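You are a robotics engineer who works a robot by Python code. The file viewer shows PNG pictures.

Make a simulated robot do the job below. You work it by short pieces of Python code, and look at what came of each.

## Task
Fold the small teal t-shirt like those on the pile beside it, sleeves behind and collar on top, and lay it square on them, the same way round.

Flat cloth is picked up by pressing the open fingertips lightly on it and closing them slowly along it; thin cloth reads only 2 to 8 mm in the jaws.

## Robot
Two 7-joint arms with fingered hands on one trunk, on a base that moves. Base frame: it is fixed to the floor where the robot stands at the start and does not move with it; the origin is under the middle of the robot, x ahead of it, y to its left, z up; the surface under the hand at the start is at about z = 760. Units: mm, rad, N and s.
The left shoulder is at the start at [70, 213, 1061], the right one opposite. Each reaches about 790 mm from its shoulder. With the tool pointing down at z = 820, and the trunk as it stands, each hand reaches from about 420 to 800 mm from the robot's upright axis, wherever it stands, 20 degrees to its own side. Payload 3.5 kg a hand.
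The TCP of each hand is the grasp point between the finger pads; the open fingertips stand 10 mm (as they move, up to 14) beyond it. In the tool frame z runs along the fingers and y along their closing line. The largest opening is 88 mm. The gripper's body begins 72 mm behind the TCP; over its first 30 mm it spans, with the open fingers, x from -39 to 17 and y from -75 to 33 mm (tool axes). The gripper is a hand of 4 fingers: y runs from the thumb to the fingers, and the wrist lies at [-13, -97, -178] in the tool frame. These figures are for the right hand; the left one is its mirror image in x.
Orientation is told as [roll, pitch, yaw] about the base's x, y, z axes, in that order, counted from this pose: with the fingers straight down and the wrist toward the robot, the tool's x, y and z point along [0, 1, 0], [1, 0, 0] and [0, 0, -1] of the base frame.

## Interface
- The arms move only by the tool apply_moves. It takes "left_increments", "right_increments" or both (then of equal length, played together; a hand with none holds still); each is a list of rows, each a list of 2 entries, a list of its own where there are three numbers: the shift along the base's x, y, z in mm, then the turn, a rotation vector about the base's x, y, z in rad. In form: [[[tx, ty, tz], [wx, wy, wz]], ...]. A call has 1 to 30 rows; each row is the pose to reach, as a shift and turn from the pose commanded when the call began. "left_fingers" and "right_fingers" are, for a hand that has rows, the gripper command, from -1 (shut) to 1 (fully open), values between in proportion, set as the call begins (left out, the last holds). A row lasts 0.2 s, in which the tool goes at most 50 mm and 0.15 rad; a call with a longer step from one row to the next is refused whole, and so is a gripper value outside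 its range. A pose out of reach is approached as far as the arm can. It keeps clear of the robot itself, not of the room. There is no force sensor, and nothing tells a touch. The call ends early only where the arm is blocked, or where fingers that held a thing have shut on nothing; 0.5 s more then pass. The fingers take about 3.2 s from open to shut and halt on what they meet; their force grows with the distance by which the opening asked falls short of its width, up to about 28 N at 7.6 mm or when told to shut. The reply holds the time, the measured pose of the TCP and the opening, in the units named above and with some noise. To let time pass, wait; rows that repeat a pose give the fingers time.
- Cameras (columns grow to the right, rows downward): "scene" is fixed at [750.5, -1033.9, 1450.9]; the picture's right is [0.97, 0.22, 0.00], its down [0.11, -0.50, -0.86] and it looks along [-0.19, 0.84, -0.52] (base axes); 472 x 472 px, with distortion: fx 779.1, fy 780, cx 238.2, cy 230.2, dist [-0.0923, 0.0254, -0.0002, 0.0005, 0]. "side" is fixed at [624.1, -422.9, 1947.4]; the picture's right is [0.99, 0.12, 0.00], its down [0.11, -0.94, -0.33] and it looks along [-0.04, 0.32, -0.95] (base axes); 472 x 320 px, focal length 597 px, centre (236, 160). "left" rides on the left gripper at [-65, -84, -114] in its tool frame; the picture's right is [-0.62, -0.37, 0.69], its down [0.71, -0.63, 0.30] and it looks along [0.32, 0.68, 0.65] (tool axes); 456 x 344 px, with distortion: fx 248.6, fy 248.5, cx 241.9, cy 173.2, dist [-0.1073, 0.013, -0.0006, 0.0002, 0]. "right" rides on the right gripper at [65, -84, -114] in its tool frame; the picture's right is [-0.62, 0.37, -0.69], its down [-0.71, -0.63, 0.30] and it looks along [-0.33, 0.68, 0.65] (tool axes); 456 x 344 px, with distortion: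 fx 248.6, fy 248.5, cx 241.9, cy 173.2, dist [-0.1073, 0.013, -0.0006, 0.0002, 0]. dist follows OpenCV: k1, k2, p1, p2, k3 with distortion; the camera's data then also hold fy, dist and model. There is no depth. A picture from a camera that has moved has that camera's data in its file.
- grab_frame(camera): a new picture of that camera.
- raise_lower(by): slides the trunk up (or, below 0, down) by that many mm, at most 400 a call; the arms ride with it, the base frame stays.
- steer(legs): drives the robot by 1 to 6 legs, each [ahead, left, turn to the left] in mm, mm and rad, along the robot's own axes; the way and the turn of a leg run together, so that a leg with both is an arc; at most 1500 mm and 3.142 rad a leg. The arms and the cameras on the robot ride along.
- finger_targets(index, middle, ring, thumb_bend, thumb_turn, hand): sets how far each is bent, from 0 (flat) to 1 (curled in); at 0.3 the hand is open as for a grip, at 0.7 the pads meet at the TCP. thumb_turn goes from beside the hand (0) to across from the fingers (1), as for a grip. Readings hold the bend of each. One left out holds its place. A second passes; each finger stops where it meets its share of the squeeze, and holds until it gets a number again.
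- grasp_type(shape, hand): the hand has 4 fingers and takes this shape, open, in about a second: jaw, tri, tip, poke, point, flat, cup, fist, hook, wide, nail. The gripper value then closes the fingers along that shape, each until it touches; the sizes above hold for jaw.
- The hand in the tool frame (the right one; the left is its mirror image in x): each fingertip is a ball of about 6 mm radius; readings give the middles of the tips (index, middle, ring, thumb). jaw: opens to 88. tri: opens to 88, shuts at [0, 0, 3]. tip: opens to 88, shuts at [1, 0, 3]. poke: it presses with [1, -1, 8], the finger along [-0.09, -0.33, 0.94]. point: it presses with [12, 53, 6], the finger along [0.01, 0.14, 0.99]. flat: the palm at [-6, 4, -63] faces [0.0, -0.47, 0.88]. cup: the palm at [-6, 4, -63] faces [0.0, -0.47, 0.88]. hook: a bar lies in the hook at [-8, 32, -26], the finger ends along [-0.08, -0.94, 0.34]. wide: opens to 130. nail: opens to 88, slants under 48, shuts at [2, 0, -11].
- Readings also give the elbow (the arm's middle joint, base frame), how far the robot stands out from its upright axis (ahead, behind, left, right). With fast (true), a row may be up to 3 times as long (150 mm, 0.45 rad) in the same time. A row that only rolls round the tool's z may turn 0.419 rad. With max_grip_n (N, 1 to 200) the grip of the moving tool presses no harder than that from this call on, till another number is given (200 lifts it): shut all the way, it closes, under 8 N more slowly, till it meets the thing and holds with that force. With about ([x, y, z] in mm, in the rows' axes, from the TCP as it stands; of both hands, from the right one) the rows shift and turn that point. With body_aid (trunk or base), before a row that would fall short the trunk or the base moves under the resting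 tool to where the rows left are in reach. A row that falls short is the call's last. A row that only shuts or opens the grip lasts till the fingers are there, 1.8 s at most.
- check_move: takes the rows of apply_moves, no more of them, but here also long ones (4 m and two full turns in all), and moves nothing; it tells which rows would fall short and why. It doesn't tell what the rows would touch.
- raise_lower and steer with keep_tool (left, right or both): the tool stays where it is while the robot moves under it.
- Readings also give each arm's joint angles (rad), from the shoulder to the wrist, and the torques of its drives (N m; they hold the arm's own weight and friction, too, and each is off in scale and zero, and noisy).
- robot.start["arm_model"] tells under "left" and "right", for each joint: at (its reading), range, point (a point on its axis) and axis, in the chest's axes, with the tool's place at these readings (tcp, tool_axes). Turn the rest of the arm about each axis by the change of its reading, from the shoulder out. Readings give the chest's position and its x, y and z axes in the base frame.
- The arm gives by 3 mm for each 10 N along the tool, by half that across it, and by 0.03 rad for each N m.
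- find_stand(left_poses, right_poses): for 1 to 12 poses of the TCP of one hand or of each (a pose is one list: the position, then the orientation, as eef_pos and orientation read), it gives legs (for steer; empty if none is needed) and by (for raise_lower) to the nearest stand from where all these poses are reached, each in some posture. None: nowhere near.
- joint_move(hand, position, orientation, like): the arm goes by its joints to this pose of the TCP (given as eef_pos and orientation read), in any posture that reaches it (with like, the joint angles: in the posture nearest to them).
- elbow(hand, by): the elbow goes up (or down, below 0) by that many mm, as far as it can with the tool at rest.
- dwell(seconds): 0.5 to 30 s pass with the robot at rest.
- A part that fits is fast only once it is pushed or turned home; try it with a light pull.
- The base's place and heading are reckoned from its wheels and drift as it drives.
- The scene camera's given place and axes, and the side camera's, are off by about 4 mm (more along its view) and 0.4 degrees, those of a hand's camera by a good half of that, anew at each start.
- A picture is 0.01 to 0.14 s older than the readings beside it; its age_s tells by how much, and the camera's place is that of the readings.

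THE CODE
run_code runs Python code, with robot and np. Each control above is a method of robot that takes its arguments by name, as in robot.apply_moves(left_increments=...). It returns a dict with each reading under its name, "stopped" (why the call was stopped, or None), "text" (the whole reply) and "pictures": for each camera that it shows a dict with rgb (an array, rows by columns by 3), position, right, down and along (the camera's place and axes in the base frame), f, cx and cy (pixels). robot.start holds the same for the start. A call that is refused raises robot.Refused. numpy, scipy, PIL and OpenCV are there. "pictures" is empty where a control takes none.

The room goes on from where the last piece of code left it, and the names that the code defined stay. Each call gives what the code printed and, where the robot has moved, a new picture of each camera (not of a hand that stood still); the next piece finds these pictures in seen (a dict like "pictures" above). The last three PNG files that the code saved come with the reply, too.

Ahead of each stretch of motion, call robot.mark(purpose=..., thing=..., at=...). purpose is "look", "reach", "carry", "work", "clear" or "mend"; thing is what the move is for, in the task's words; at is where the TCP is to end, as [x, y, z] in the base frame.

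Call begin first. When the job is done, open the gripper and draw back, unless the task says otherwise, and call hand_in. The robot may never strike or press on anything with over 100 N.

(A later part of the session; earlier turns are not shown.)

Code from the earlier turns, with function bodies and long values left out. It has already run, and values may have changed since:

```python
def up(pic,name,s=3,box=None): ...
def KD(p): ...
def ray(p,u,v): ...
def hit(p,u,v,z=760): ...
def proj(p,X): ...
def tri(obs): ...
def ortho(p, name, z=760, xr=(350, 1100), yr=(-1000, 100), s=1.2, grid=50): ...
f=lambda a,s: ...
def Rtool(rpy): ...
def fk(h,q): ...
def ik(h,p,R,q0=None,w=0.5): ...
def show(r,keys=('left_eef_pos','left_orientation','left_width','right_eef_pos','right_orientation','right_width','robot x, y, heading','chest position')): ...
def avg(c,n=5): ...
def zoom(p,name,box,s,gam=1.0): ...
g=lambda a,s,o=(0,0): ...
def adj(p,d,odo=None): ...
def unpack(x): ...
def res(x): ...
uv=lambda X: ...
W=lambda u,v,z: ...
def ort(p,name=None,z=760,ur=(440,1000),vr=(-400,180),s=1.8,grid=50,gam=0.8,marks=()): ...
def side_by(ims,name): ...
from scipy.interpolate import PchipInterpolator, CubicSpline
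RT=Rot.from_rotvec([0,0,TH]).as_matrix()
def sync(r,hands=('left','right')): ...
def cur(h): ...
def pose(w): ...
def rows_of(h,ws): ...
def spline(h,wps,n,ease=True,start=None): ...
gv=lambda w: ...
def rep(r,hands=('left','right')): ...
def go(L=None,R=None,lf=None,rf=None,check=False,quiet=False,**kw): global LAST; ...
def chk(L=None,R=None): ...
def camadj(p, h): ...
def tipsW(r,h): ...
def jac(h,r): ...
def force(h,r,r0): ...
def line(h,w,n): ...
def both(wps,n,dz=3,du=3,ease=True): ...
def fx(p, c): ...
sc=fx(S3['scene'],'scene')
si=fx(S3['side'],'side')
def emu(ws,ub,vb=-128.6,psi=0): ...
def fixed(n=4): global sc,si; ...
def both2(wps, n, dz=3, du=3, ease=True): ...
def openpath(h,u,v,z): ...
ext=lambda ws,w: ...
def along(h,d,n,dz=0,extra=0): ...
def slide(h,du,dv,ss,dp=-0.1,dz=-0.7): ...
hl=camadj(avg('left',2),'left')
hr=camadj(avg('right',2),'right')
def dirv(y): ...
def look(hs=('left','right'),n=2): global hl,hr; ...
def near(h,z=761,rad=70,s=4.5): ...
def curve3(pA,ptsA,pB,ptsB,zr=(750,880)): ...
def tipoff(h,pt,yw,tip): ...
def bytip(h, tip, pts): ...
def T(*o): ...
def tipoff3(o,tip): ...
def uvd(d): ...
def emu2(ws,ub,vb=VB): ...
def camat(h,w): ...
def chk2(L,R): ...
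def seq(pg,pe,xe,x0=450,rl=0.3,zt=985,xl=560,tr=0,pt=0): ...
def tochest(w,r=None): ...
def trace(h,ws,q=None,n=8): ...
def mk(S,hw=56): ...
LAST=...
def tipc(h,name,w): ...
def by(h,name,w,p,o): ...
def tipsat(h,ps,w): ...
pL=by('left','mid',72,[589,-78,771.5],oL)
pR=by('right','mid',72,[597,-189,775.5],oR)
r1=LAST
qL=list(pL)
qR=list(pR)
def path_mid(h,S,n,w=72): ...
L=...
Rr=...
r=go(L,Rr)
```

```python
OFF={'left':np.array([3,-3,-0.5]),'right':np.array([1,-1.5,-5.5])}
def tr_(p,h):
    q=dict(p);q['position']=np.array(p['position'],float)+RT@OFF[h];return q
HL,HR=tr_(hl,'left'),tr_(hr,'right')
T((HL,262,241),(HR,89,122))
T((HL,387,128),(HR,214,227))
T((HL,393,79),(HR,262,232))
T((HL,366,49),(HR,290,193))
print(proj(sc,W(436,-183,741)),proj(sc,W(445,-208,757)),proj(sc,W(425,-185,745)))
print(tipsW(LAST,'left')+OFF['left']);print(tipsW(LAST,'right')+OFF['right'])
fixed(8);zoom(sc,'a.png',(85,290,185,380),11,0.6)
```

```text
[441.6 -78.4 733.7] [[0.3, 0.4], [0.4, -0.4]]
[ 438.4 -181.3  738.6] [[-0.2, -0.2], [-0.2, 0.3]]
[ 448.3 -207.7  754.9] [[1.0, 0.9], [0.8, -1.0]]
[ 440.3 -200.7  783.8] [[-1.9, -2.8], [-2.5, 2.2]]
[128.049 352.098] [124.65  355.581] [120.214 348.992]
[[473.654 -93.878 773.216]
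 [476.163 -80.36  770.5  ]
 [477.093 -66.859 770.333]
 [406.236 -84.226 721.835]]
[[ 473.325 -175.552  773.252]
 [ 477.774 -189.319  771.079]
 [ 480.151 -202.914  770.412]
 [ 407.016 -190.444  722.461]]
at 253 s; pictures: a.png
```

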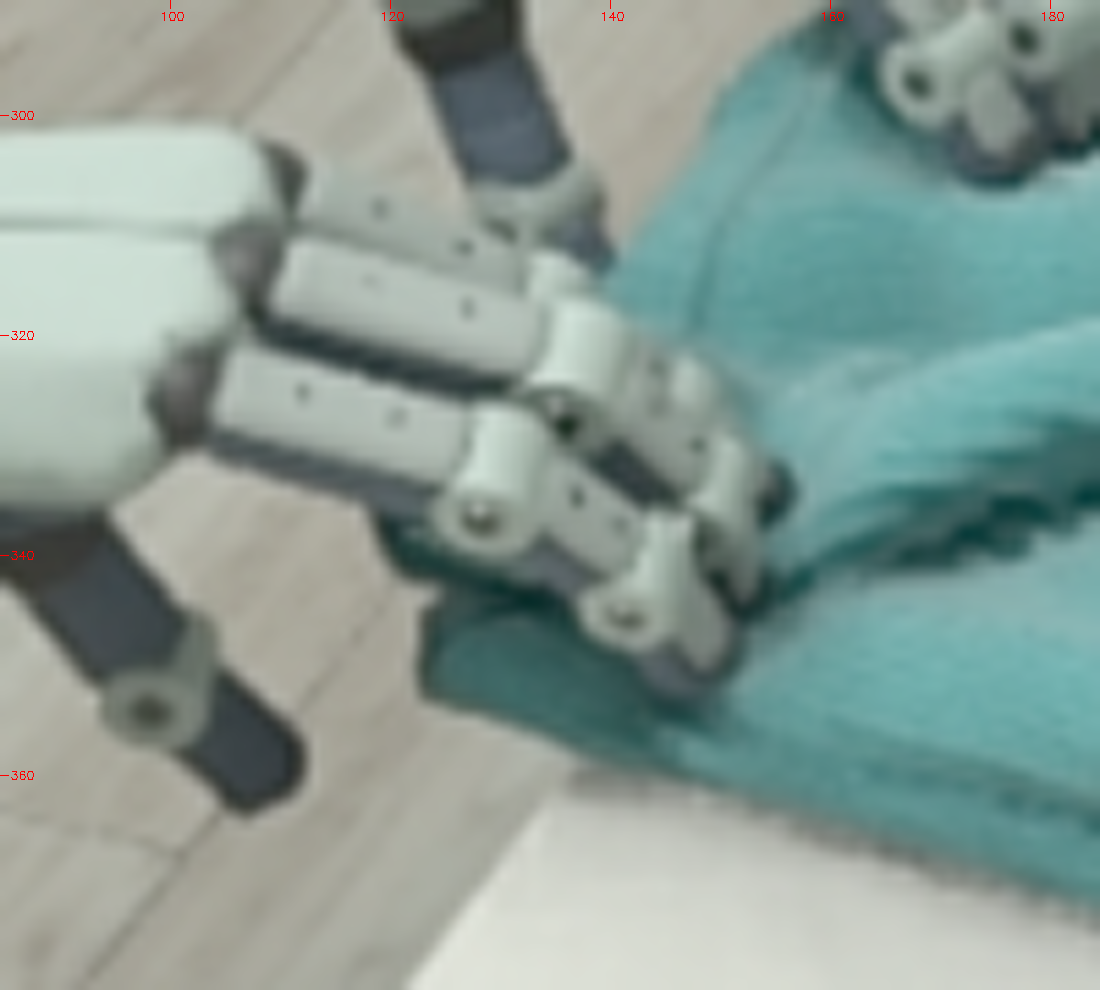

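```python
def path_th(h,S,n):
    # S rows: true u,v,z of the thumb tip, roll,pitch,yaw, opening
    P_=np.array(S,float);d=np.maximum(np.linalg.norm(np.diff(P_[:,:3],axis=0),axis=1),130*np.linalg.norm(np.diff(P_[:,3:6],axis=0),axis=1))+1e-6
    t=np.r_[0,np.cumsum(d)]/d.sum();s_=np.arange(1,n+1)/n;s_=0.6*s_+0.4*(0.5-0.5*np.cos(np.pi*s_))
    Q=PchipInterpolator(t,P_)(s_);return [by(h,'th',q[6],q[:3]-OFF[h]+[2,-0.8,-1.3],q[3:6]) for q in Q],Q
L,QL=path_th('left',[[406,-84,722,-0.2,-0.65,-0.07,72],[407,-80,723,-0.2,-0.77,-0.07,87],[435,-70,722,-0.2,-0.78,-0.06,87],[454,-69,721,-0.2,-0.78,-0.06,87],[451,-69,735,-0.2,-0.77,-0.06,87],[450,-72,749,-0.2,-0.72,-0.06,87]],18)
Rr,QR=path_th('right',[[407,-190,722,0.2,-0.65,0.13,72],[408,-192,724,0.2,-0.77,0.11,87],[435,-196,724,0.2,-0.78,0.08,87],[454,-196,723,0.2,-0.78,0.08,87],[451,-196,737,0.2,-0.77,0.08,87],[450,-193,750,0.2,-0.72,0.08,87]],18)
print(chk2(L,Rr),[round(np.linalg.norm(camat('left',a)-camat('right',b))) for a,b in zip(L,Rr)])
print([(tipsat('left',a,q[6])[1]+OFF['left']).round().tolist() for a,q in zip(L,QL)])
tl,tr=mk([(545,770,-0.65,0.2),(560,840,-0.45,0.25),(590,930,-0.2,0.3),(630,985,0,0.3),(420,985,0,0.3),(470,930,0.3,0.3),(520,860,0.6,0.3),(550,812,0.75,0.3),(590,840,0.7,0.3)],60)
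print(chk2(L+tl,Rr+tr))
trace('left',[L[3],L[10],L[-1]]+tl[:4]);trace('right',[Rr[3],Rr[10],Rr[-1]]+tr[:4])
```

```text
every row is in reach [50, 51, 52, 54, 55, 58, 60, 62, 63, 63, 64, 64, 64, 64, 63, 62, 59, 57]
[[479.0, -80.0, 775.0], [481.0, -80.0, 782.0], [482.0, -78.0, 787.0], [483.0, -77.0, 789.0], [485.0, -75.0, 789.0], [490.0, -72.0, 789.0], [497.0, -70.0, 789.0], [505.0, -68.0, 789.0], [511.0, -66.0, 789.0], [519.0, -66.0, 788.0], [527.0, -66.0, 788.0], [529.0, -66.0, 788.0], [528.0, -66.0, 792.0], [527.0, -66.0, 799.0], [527.0, -66.0, 803.0], [527.0, -67.0, 807.0], [528.0, -68.0, 809.0], [529.0, -69.0, 811.0]]
every row is in reach
[522.24  57.09 758.3   -0.2   -0.77  -0.07] [ 1.22  0.44  0.76  1.82 -1.44  0.94 -2.14] 0.0 elbow [ 319.  321. -113.]
[566.17  68.01 756.76  -0.2   -0.78  -0.06] [ 1.28  0.48  0.8   1.7  -1.15  0.92 -1.86] 0.0 elbow [322. 331. -97.]
[566.85  64.98 782.51  -0.2   -0.72  -0.06] [ 1.37  0.54  0.86  1.82 -0.96  0.98 -1.77] 0.0 elbow [322. 347. -71.]
[545.    60.   770.    -0.2   -0.65   0.  ] [ 1.34  0.51  0.86  1.88 -1.02  1.11 -1.83] 0.0 elbow [325. 337. -79.]
[560.    60.   840.    -0.25  -0.45   0.  ] [ 1.2   0.71  1.72  2.    0.44  1.06 -1.1 ] 0.1 elbow [295. 385. -82.]
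[590.   60.  930.   -0.3  -0.2   0. ] [ 1.45  0.54  2.03  1.71  1.27  0.66 -0.61] 0.0 elbow [334. 342. -18.]
[630.   60.  985.   -0.3   0.    0. ] [ 1.68  0.33  2.04  1.14  1.4   0.39 -0.78] 0.0 elbow [352. 284.  45.]
[525.   -51.44 764.28   0.2   -0.77   0.11] [ 1.75 -0.32 -0.16  1.88 -1.1   1.55 -0.74] 0.0 elbow [ 350. -126.   24.]
[568.33 -56.43 763.79   0.2   -0.78   0.08] [ 1.73 -0.05  0.08  1.74 -0.9   1.35 -0.85] 0.0 elbow [ 363. -196.   19.]
[568.8  -53.26 788.51   0.2   -0.72   0.08] [ 1.82  0.11  0.27  1.85 -0.72  1.24 -0.88] 0.0 elbow [ 359. -238.   45.]
[550.   -60.   774.     0.2   -0.65   0.  ] [ 1.76  0.23  0.42  1.91 -0.57  1.29 -0.91] 0.0 elbow [ 357. -268.   29.]
[565.   -60.   844.     0.25  -0.45   0.  ] [ 1.72  0.61  1.13  1.99  0.45  0.97 -0.61] 0.0 elbow [ 323. -360.   28.]
[595.  -60.  934.    0.3  -0.2   0. ] [ 1.92  0.56  1.35  1.74  0.9   0.4  -0.37] 0.0 elbow [ 319. -345.   85.]
[635.  -60.  989.    0.3   0.    0. ] [ 2.    0.36  1.37  1.23  1.05 -0.04 -0.51] 0.0 elbow [ 330. -289.  116.]
at 253 s; pictures: scene, side
```

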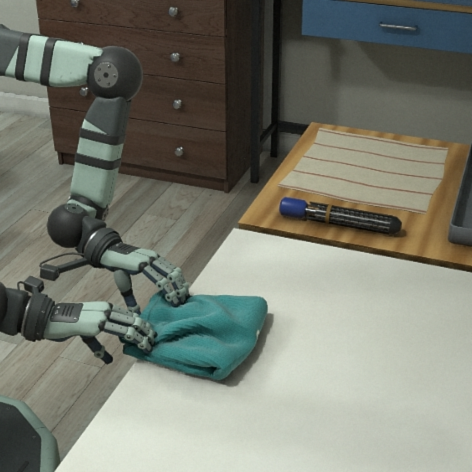

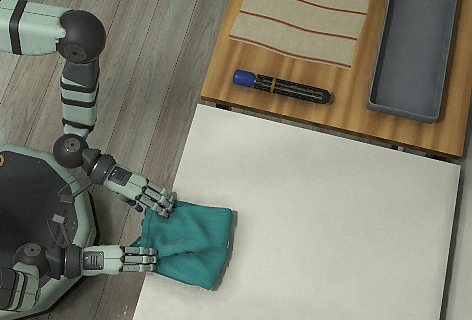

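```python
robot.mark(purpose="reach",thing="shoulders of the folded teal t-shirt",at=W(460,-72,768).tolist())
L,QL=path_th('left',[[406,-84,722,-0.2,-0.65,-0.07,72],[405,-80,727,-0.2,-0.77,-0.07,87],[432,-69,725,-0.2,-0.78,-0.06,87],[453,-68,723,-0.2,-0.78,-0.06,87]],11)
Rr,QR=path_th('right',[[407,-190,722,0.2,-0.65,0.13,72],[406,-192,728,0.2,-0.77,0.11,87],[432,-196,727,0.2,-0.78,0.08,87],[453,-196,726,0.2,-0.78,0.08,87]],11)
print(chk2(L,Rr))
r=go(L,Rr,lf=1,rf=1)
print((tipsW(r,'left')+OFF['left']).round(1),(tipsW(r,'right')+OFF['right']).round(1));print(np.round(r['left_joint angles'],2),np.round(r['right_joint angles'],2))
fixed(4);look(n=4)
side_by([zoom(hl,None,(150,30,456,344),2.8,0.5),zoom(hr,None,(20,30,326,344),2.8,0.5)],'b.png')
side_by([zoom(sc,None,(80,260,280,400),5,0.7),ort(si,z=770,ur=(380,680),vr=(-270,10),s=2.4,grid=25)],'c.png')
```

```text
every row is in reach
t 256.0 stopped: None chest z 1061.0
  left meas [483.2 -67.  760.1] [-0.192 -0.785 -0.069] err [-2.8  0.5  1.5] w 87.9 tq [13.01, 0.69, 4.19, 1.03, -1.29, -0.19, 0.07] 
     tips [[-4.7, 48.1, 1.4], [9.2, 50.0, 3.3], [23.4, 49.9, 1.0], [0.3, -49.7, 0.5]] bend [0.3, 0.3, 0.3, 0.33, 0.98]
  right meas [ 486.2 -192.   768.2] [ 0.199 -0.782  0.081] err [-1.8  1.   1.6] w 80.9 tq [13.67, -0.14, 0.63, -1.43, -0.86, 0.33, 0.05] 
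     tips [[5.2, 48.6, 1.8], [-9.2, 50.5, 2.5], [-23.8, 50.4, 0.6], [-0.3, -50.2, 1.0]] bend [0.3, 0.3, 0.3, 0.35, 0.97]
[[520.2 -77.2 793.3]
 [525.6 -64.3 791.4]
 [526.8 -50.  791. ]
 [451.5 -67.4 724.1]] [[ 521.6 -185.2  796.4]
 [ 526.6 -198.8  795.3]
 [ 528.4 -213.4  794.5]
 [ 452.4 -196.4  726.6]]
[ 1.22  0.52  0.9   1.74 -1.15  0.87 -1.95] [ 1.74 -0.05  0.07  1.76 -0.96  1.36 -0.89]
at 256 s; pictures: scene, right, left, side, b.png, c.png
```

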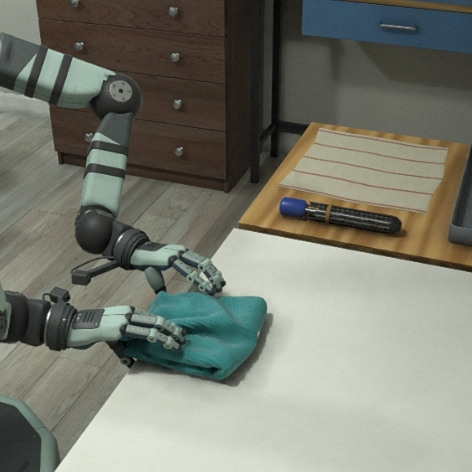

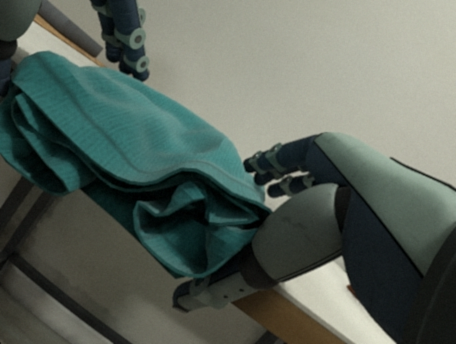

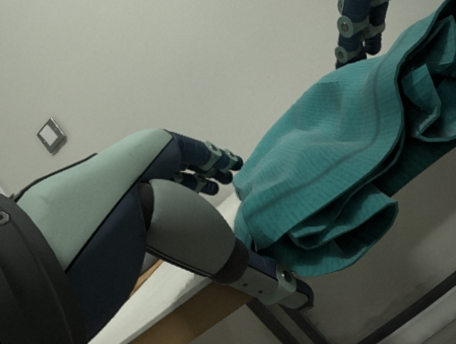

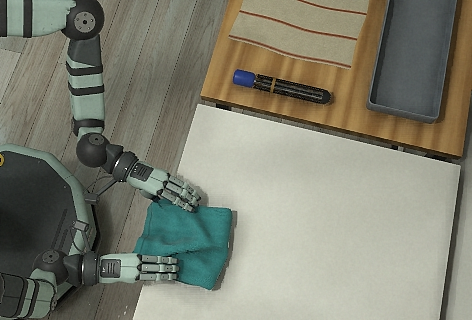

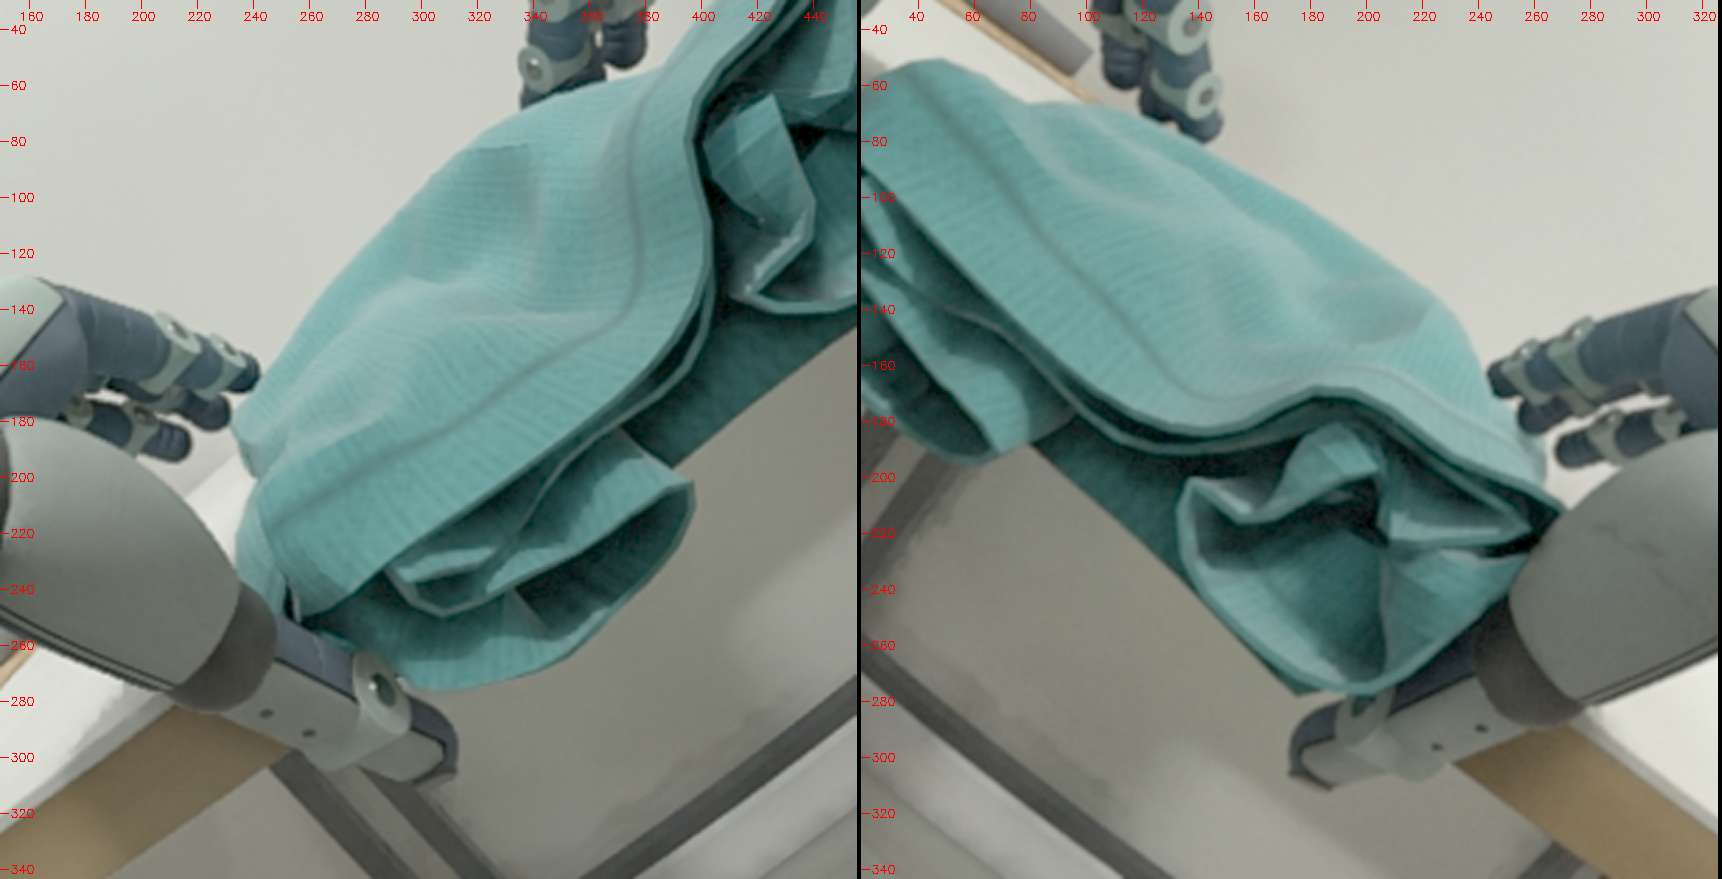

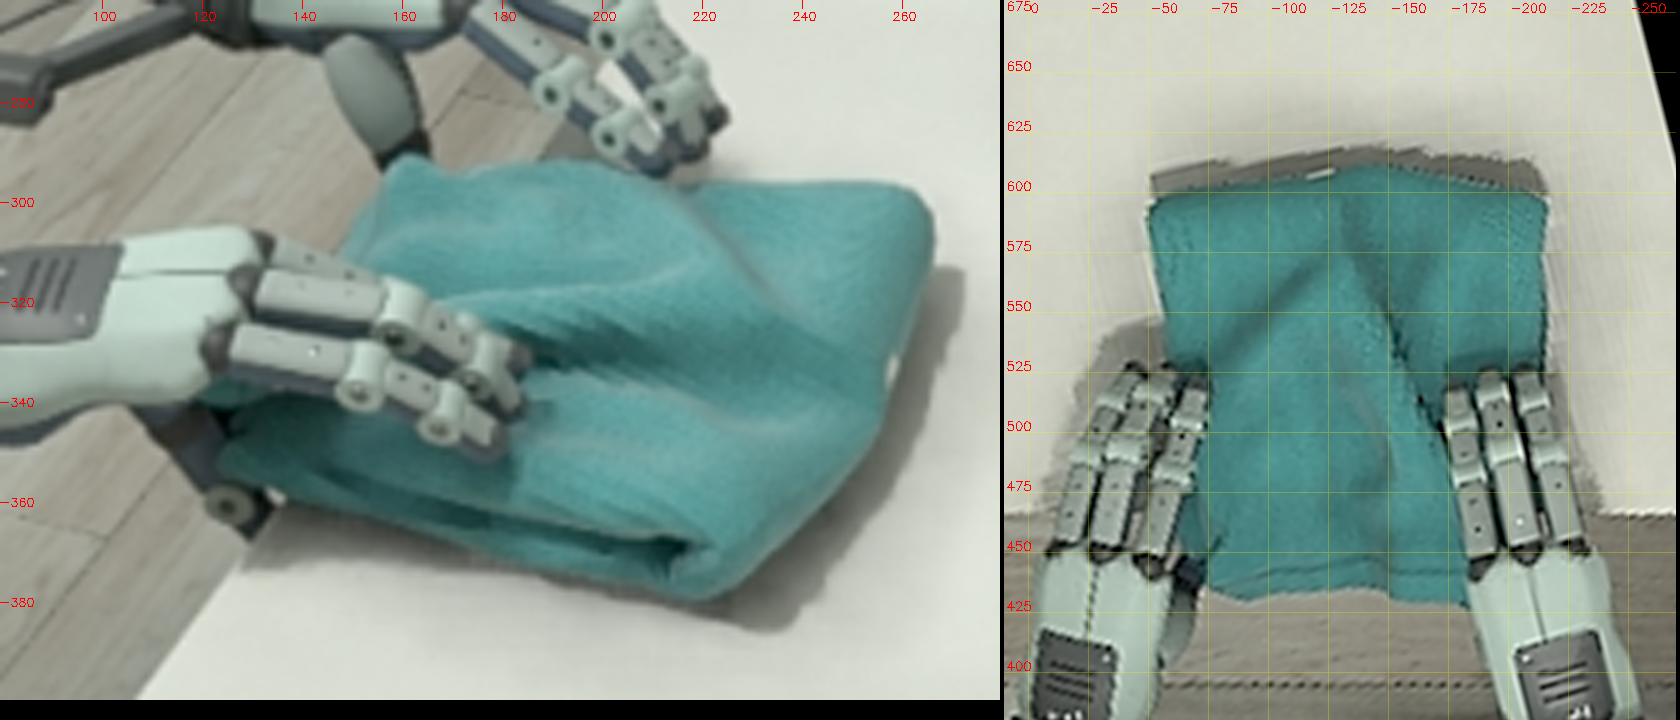

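```python
L,QL=path_th('left',[[452,-68,724,-0.2,-0.78,-0.06,87],[447,-69,738,-0.2,-0.78,-0.06,87],[448,-74,750,-0.2,-0.78,-0.06,87],[453,-79,757,-0.2,-0.76,-0.06,87]],8)
Rr,QR=path_th('right',[[453,-196,726,0.2,-0.78,0.08,87],[448,-196,740,0.2,-0.78,0.08,87],[449,-194,751,0.2,-0.78,0.08,87],[454,-191,758,0.2,-0.76,0.08,87]],8)
print(chk2(L,Rr),np.linalg.norm(camat('left',L[-1])-camat('right',Rr[-1])))
r=go(L,Rr)
print((tipsW(r,'left')+OFF['left']).round(1),(tipsW(r,'right')+OFF['right']).round(1));print(np.round(r['left_joint angles'],2),np.round(r['right_joint angles'],2))
fixed(4);look(n=4)
side_by([zoom(hl,None,(150,30,456,344),2.8,0.5),zoom(hr,None,(20,30,326,344),2.8,0.5)],'b.png')
side_by([zoom(sc,None,(80,250,280,390),5,0.7),ort(si,z=770,ur=(380,680),vr=(-270,10),s=2.4,grid=25)],'c.png')
```

```text
every row is in reach 48.48322608426351
t 260.3 stopped: None chest z 1061.0
  left meas [484.4 -77.4 792.9] [-0.185 -0.769 -0.071] err [-2.3  1.1  1. ] w 87.9 tq [13.33, 1.0, 4.35, 1.27, -1.26, -0.35, 0.0] 
     tips [[-4.6, 49.8, 2.3], [9.2, 50.0, 3.3], [23.4, 49.9, 1.0], [0.3, -49.7, 0.5]] bend [0.3, 0.3, 0.3, 0.33, 0.98]
  right meas [ 487.7 -186.8  799.4] [ 0.204 -0.765  0.076] err [-1.9  1.1  1.5] w 80.9 tq [14.16, 0.48, 2.08, -1.62, -0.77, 0.3, -0.05] 
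     tips [[5.2, 48.6, 1.8], [-9.2, 50.5, 2.5], [-23.8, 50.4, 0.6], [-0.3, -50.2, 1.0]] bend [0.3, 0.3, 0.3, 0.35, 0.97]
[[523.7 -88.  826. ]
 [527.3 -74.8 823.6]
 [528.5 -60.5 823.3]
 [452.2 -77.7 757.4]] [[ 523.8 -180.2  827. ]
 [ 528.7 -193.8  825.8]
 [ 530.5 -208.4  824.9]
 [ 453.3 -191.1  758.4]]
[ 1.3   0.54  0.92  1.83 -1.09  0.96 -1.96] [ 1.83  0.05  0.2   1.86 -0.85  1.31 -0.93]
at 260 s; pictures: scene, right, left, side, b.png, c.png
```

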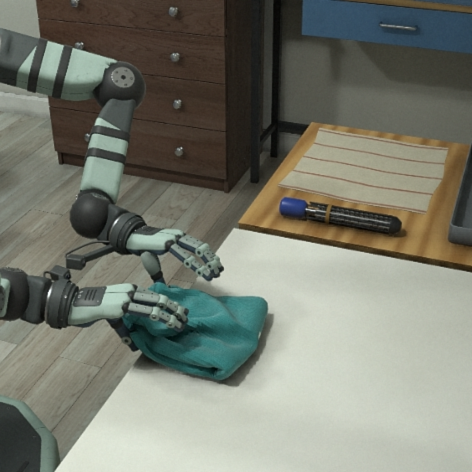

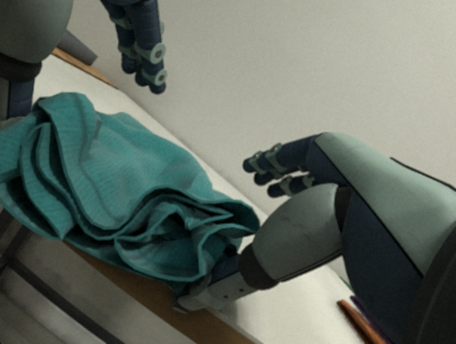

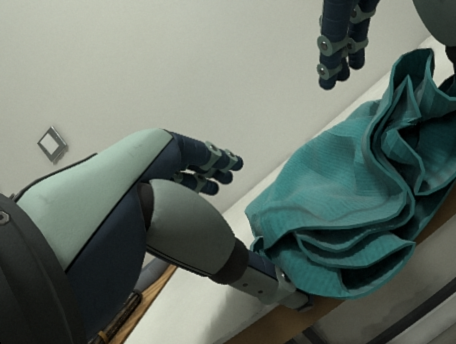

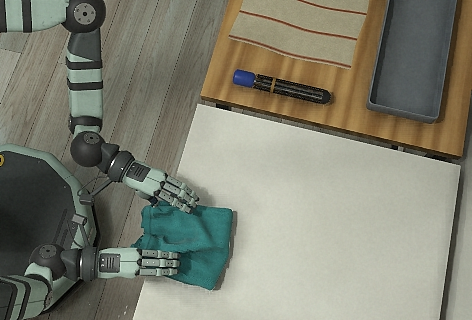

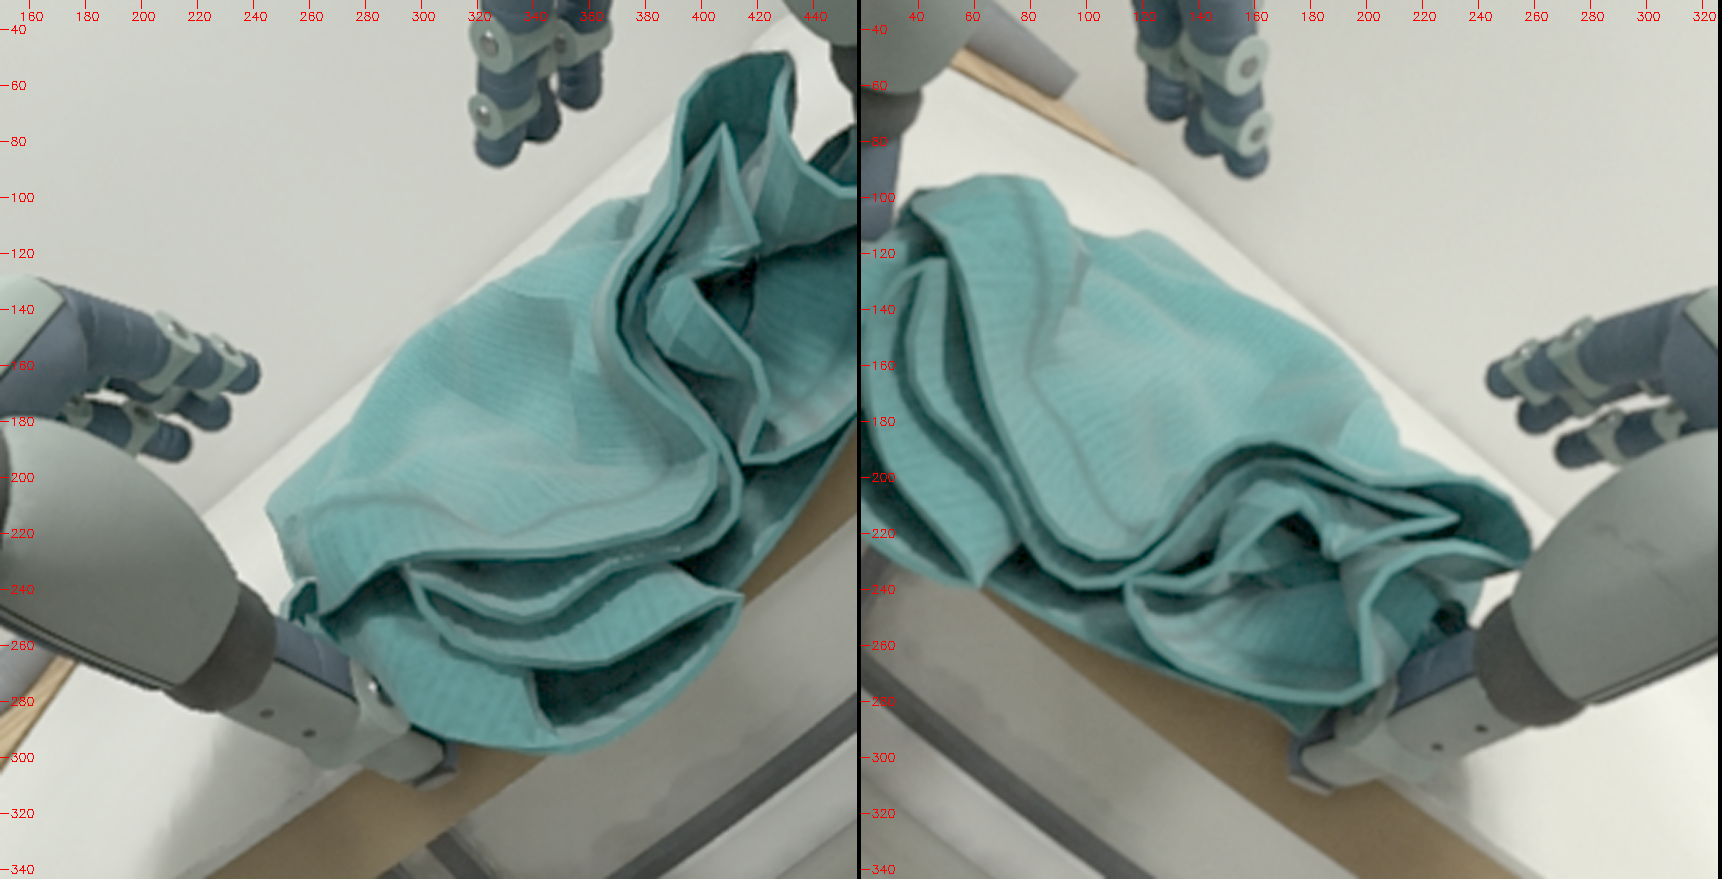

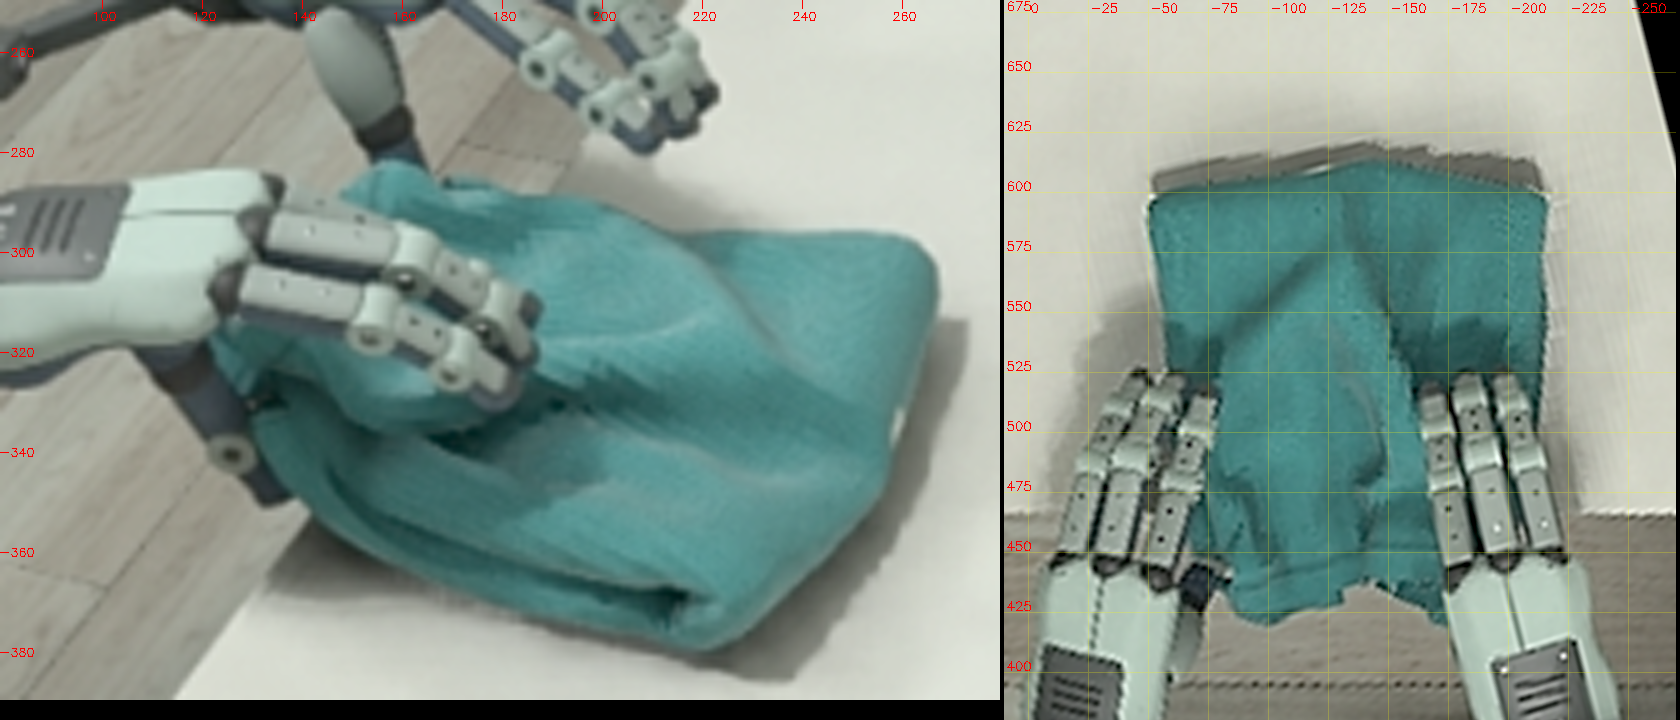

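```python
HL,HR=tr_(hl,'left'),tr_(hr,'right')
print('L hem apex');T((HL,265,248),(HR,37,101))
print('R hem apex');T((HL,428,49),(HR,256,232))
print('L flap tip');T((HL,413,242),(HR,61,238))
print('R flap tip');T((HL,417,194),(HR,115,241))
print('R sh corner');T((HR,230,246),(sc,131,329))
side_by([zoom(hl,None,(220,190,360,330),6.5,0.45),zoom(hr,None,(140,185,280,325),6.5,0.45)],'b.png')
```

```text
L hem apex
[442.6 -84.1 788.2] [[0.8, 0.9], [0.8, -0.9]]
R hem apex
[ 441.4 -190.2  807.5] [[1.3, 1.1], [0.9, -1.3]]
L flap tip
[ 429.9 -132.1  757.2] [[-0.4, -0.4], [-0.4, 0.4]]
R flap tip
[ 439.5 -147.8  765.6] [[0.4, 0.3], [0.3, -0.4]]
R sh corner
[ 449.  -189.2  791.8] [[0.5, 2.9], [0.6, -0.8]]
at 260 s; pictures: b.png
```

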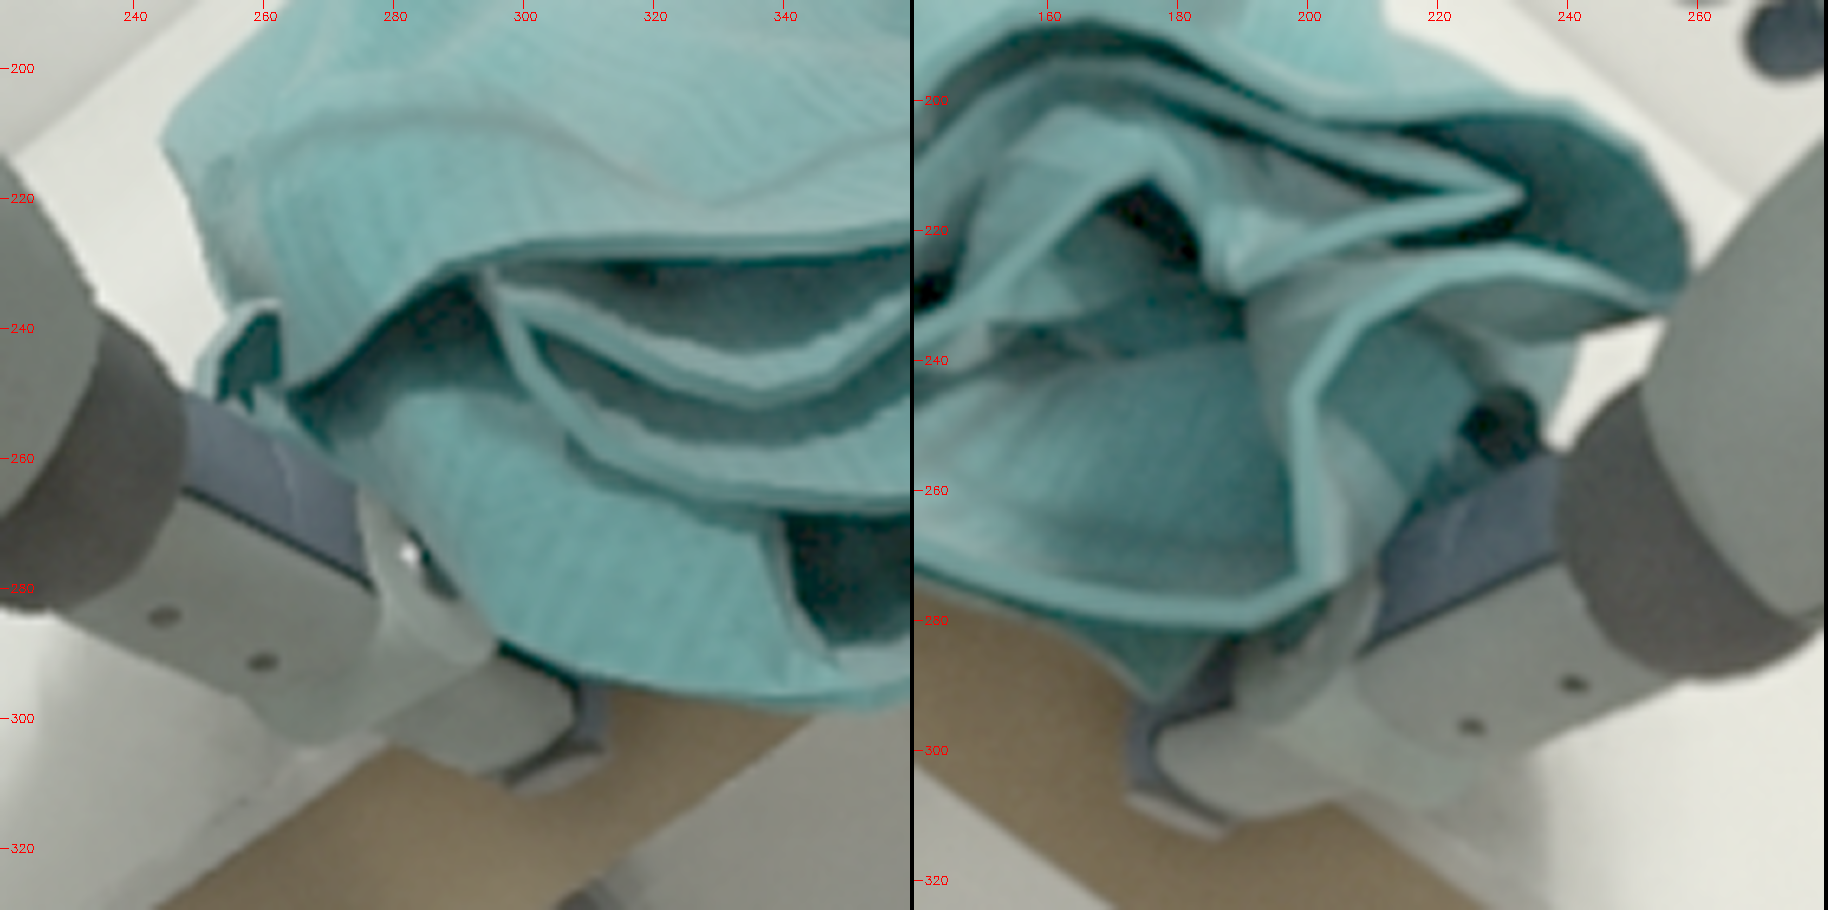

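```python
robot.mark(purpose="reach",thing="shoulders and hem of the folded teal t-shirt",at=W(462,-84,772).tolist())
def closing(h,v0,v1,y0,y1,sg,n=17):
    o=[]
    for i in range(1,n+1):
        t=0.2*i;w=max(6,88-27.5*t);a=min(1,i/6);a=0.5-0.5*np.cos(np.pi*a);b=min(1,i/12)
        th_=np.array([453+2*b,v0+(v1-v0)*a,757.5+8*b])
        o.append(by(h,'th',w,th_-OFF[h]+[2,-0.8,-1.3],[sg*(0.2+0.08*a),-0.76+0.04*b,y0+(y1-y0)*a]))
    return o
L=closing('left',-78,-83,-0.06,-0.26,-1);Rr=closing('right',-191,-187,0.08,0.24,1)
print(chk2(L,Rr));print(tipsat('left',L[5],55)+OFF['left'],tipsat('right',Rr[5],55)+OFF['right'],tipsat('left',L[-1],8)+OFF['left'],tipsat('right',Rr[-1],8)+OFF['right'])
r0=LAST
r=go(L,Rr,lf=-1,rf=-1)
print((tipsW(r,'left')+OFF['left']).round(1),(tipsW(r,'right')+OFF['right']).round(1));print(np.round(r['left_joint angles'],2),np.round(r['right_joint angles'],2))
fixed(4);look(n=4)
side_by([zoom(hl,None,(150,30,456,344),2.8,0.5),zoom(hr,None,(20,30,326,344),2.8,0.5)],'b.png')
side_by([zoom(sc,None,(80,250,280,390),5,0.7),ort(si,z=770,ur=(380,680),vr=(-270,10),s=2.4,grid=25)],'c.png')
```

```text
every row is in reach
[[ 502.4 -101.3  806.4]
 [ 508.6  -89.1  803.2]
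 [ 513.1  -75.6  802.4]
 [ 456.   -83.8  760.2]] [[ 502.7 -171.3  806.4]
 [ 508.7 -183.5  803.2]
 [ 512.9 -197.1  802.4]
 [ 456.  -187.8  760.2]] [[469.4 -92.2 777.8]
 [475.6 -80.1 774.5]
 [480.  -66.5 773.6]
 [456.3 -83.6 763.5]] [[ 469.6 -179.6  777.8]
 [ 475.5 -191.9  774.5]
 [ 479.6 -205.5  773.6]
 [ 456.3 -188.   763.5]]
t 264.3 stopped: None chest z 1060.9
  left meas [457.3 -80.9 774.8] [-0.269 -0.731 -0.268] err [-2.3  0.8  2.5] w 0.0 tq [11.54, 0.96, 3.49, 1.08, -0.75, 0.02, -0.03] 
     tips [[-4.3, 1.5, 3.3], [7.9, 2.0, 3.3], [23.5, -0.4, -0.1], [0.2, -11.8, 3.5]] bend [0.7, 0.71, 0.72, 0.65, 1.0]
  right meas [ 460.5 -183.8  780.3] [ 0.281 -0.726  0.233] err [-1.2  1.7  3. ] w 0.0 tq [11.57, -0.18, -0.58, -0.12, -0.34, -0.19, -0.09] 
     tips [[4.3, 3.9, 4.3], [-9.2, 2.3, 4.1], [-24.0, -0.2, 0.5], [-0.2, -14.2, 3.5]] bend [0.67, 0.7, 0.71, 0.7, 1.0]
[[461.4 -89.4 773.8]
 [466.9 -78.7 771.7]
 [470.  -63.  769.5]
 [453.9 -82.9 763.9]] [[ 465.  -179.   775.2]
 [ 469.1 -191.4  771.5]
 [ 471.3 -206.5  769.3]
 [ 453.2 -186.5  762.8]]
[ 1.33  0.68  0.88  1.87 -0.86  0.63 -1.75] [ 1.75 -0.07 -0.1   1.8  -1.38  1.14 -1.1 ]
at 264 s; pictures: scene, right, left, side, b.png, c.png
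```

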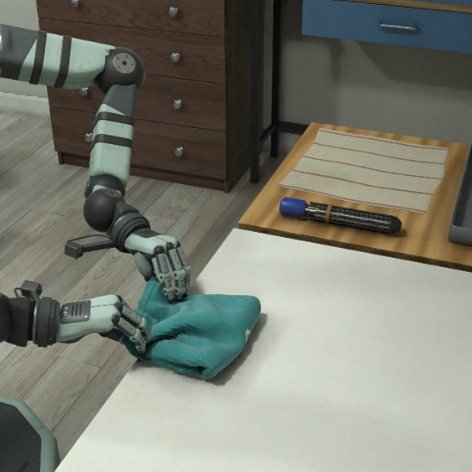

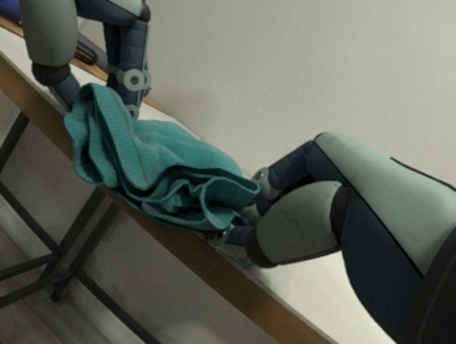

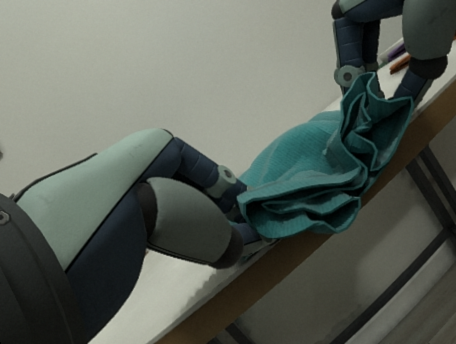

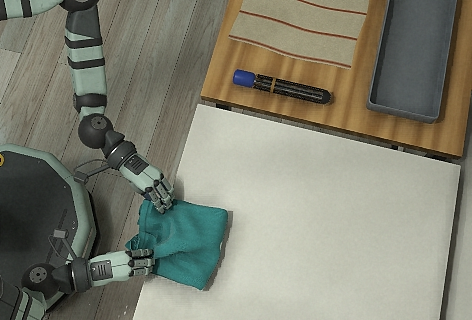

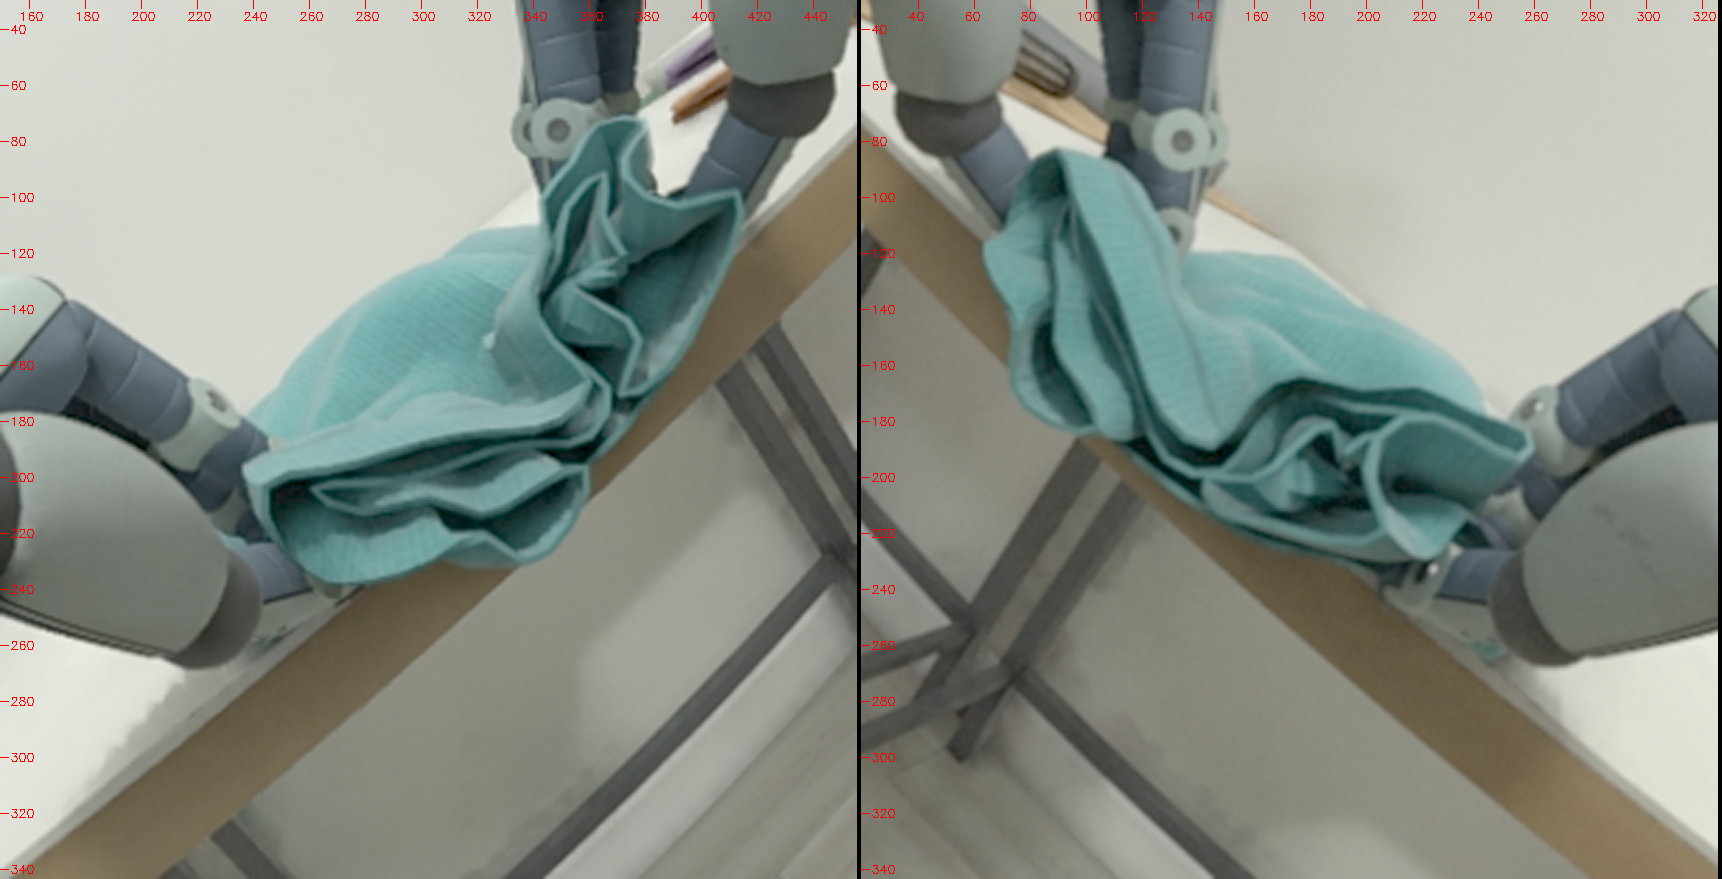

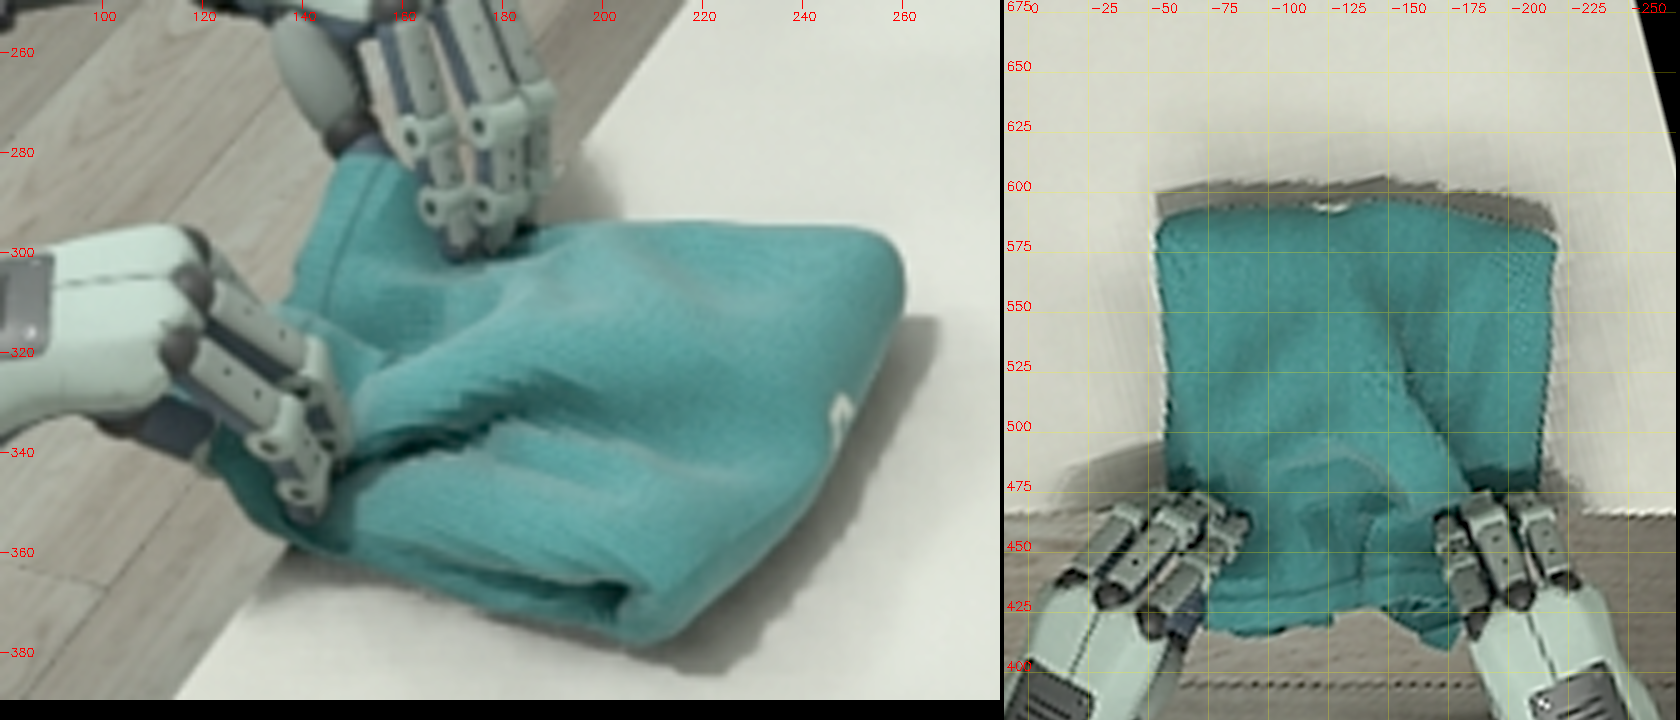

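```python
look(n=8);HL,HR=tr_(hl,'left'),tr_(hr,'right')
side_by([zoom(hl,None,(215,60,425,270),4.4,0.42),zoom(hr,None,(55,70,275,280),4.2,0.42)],'b.png')
print('L hem apex');T((HL,243,203),(HR,88,85))
print('R hem apex');T((HL,376,72),(HR,258,187))
print('L flap tip');T((HL,359,197),(HR,102,184))
print('R flap out');T((HL,413,99),(HR,222,228))
fixed(8);zoom(sc,'a.png',(95,290,195,380),11,0.5)
```

```text
L hem apex
[425.1 -82.  791.3] [[2.4, 2.7], [2.0, -2.4]]
R hem apex
[ 429.4 -186.6  802.5] [[-1.7, -2.1], [-2.1, 2.5]]
L flap tip
[ 418.  -127.3  759.1] [[1.3, 1.2], [1.2, -1.2]]
R flap out
[ 418.2 -185.8  779.5] [[-1.6, -1.6], [-1.8, 2.1]]
at 269 s; pictures: b.png, a.png
```

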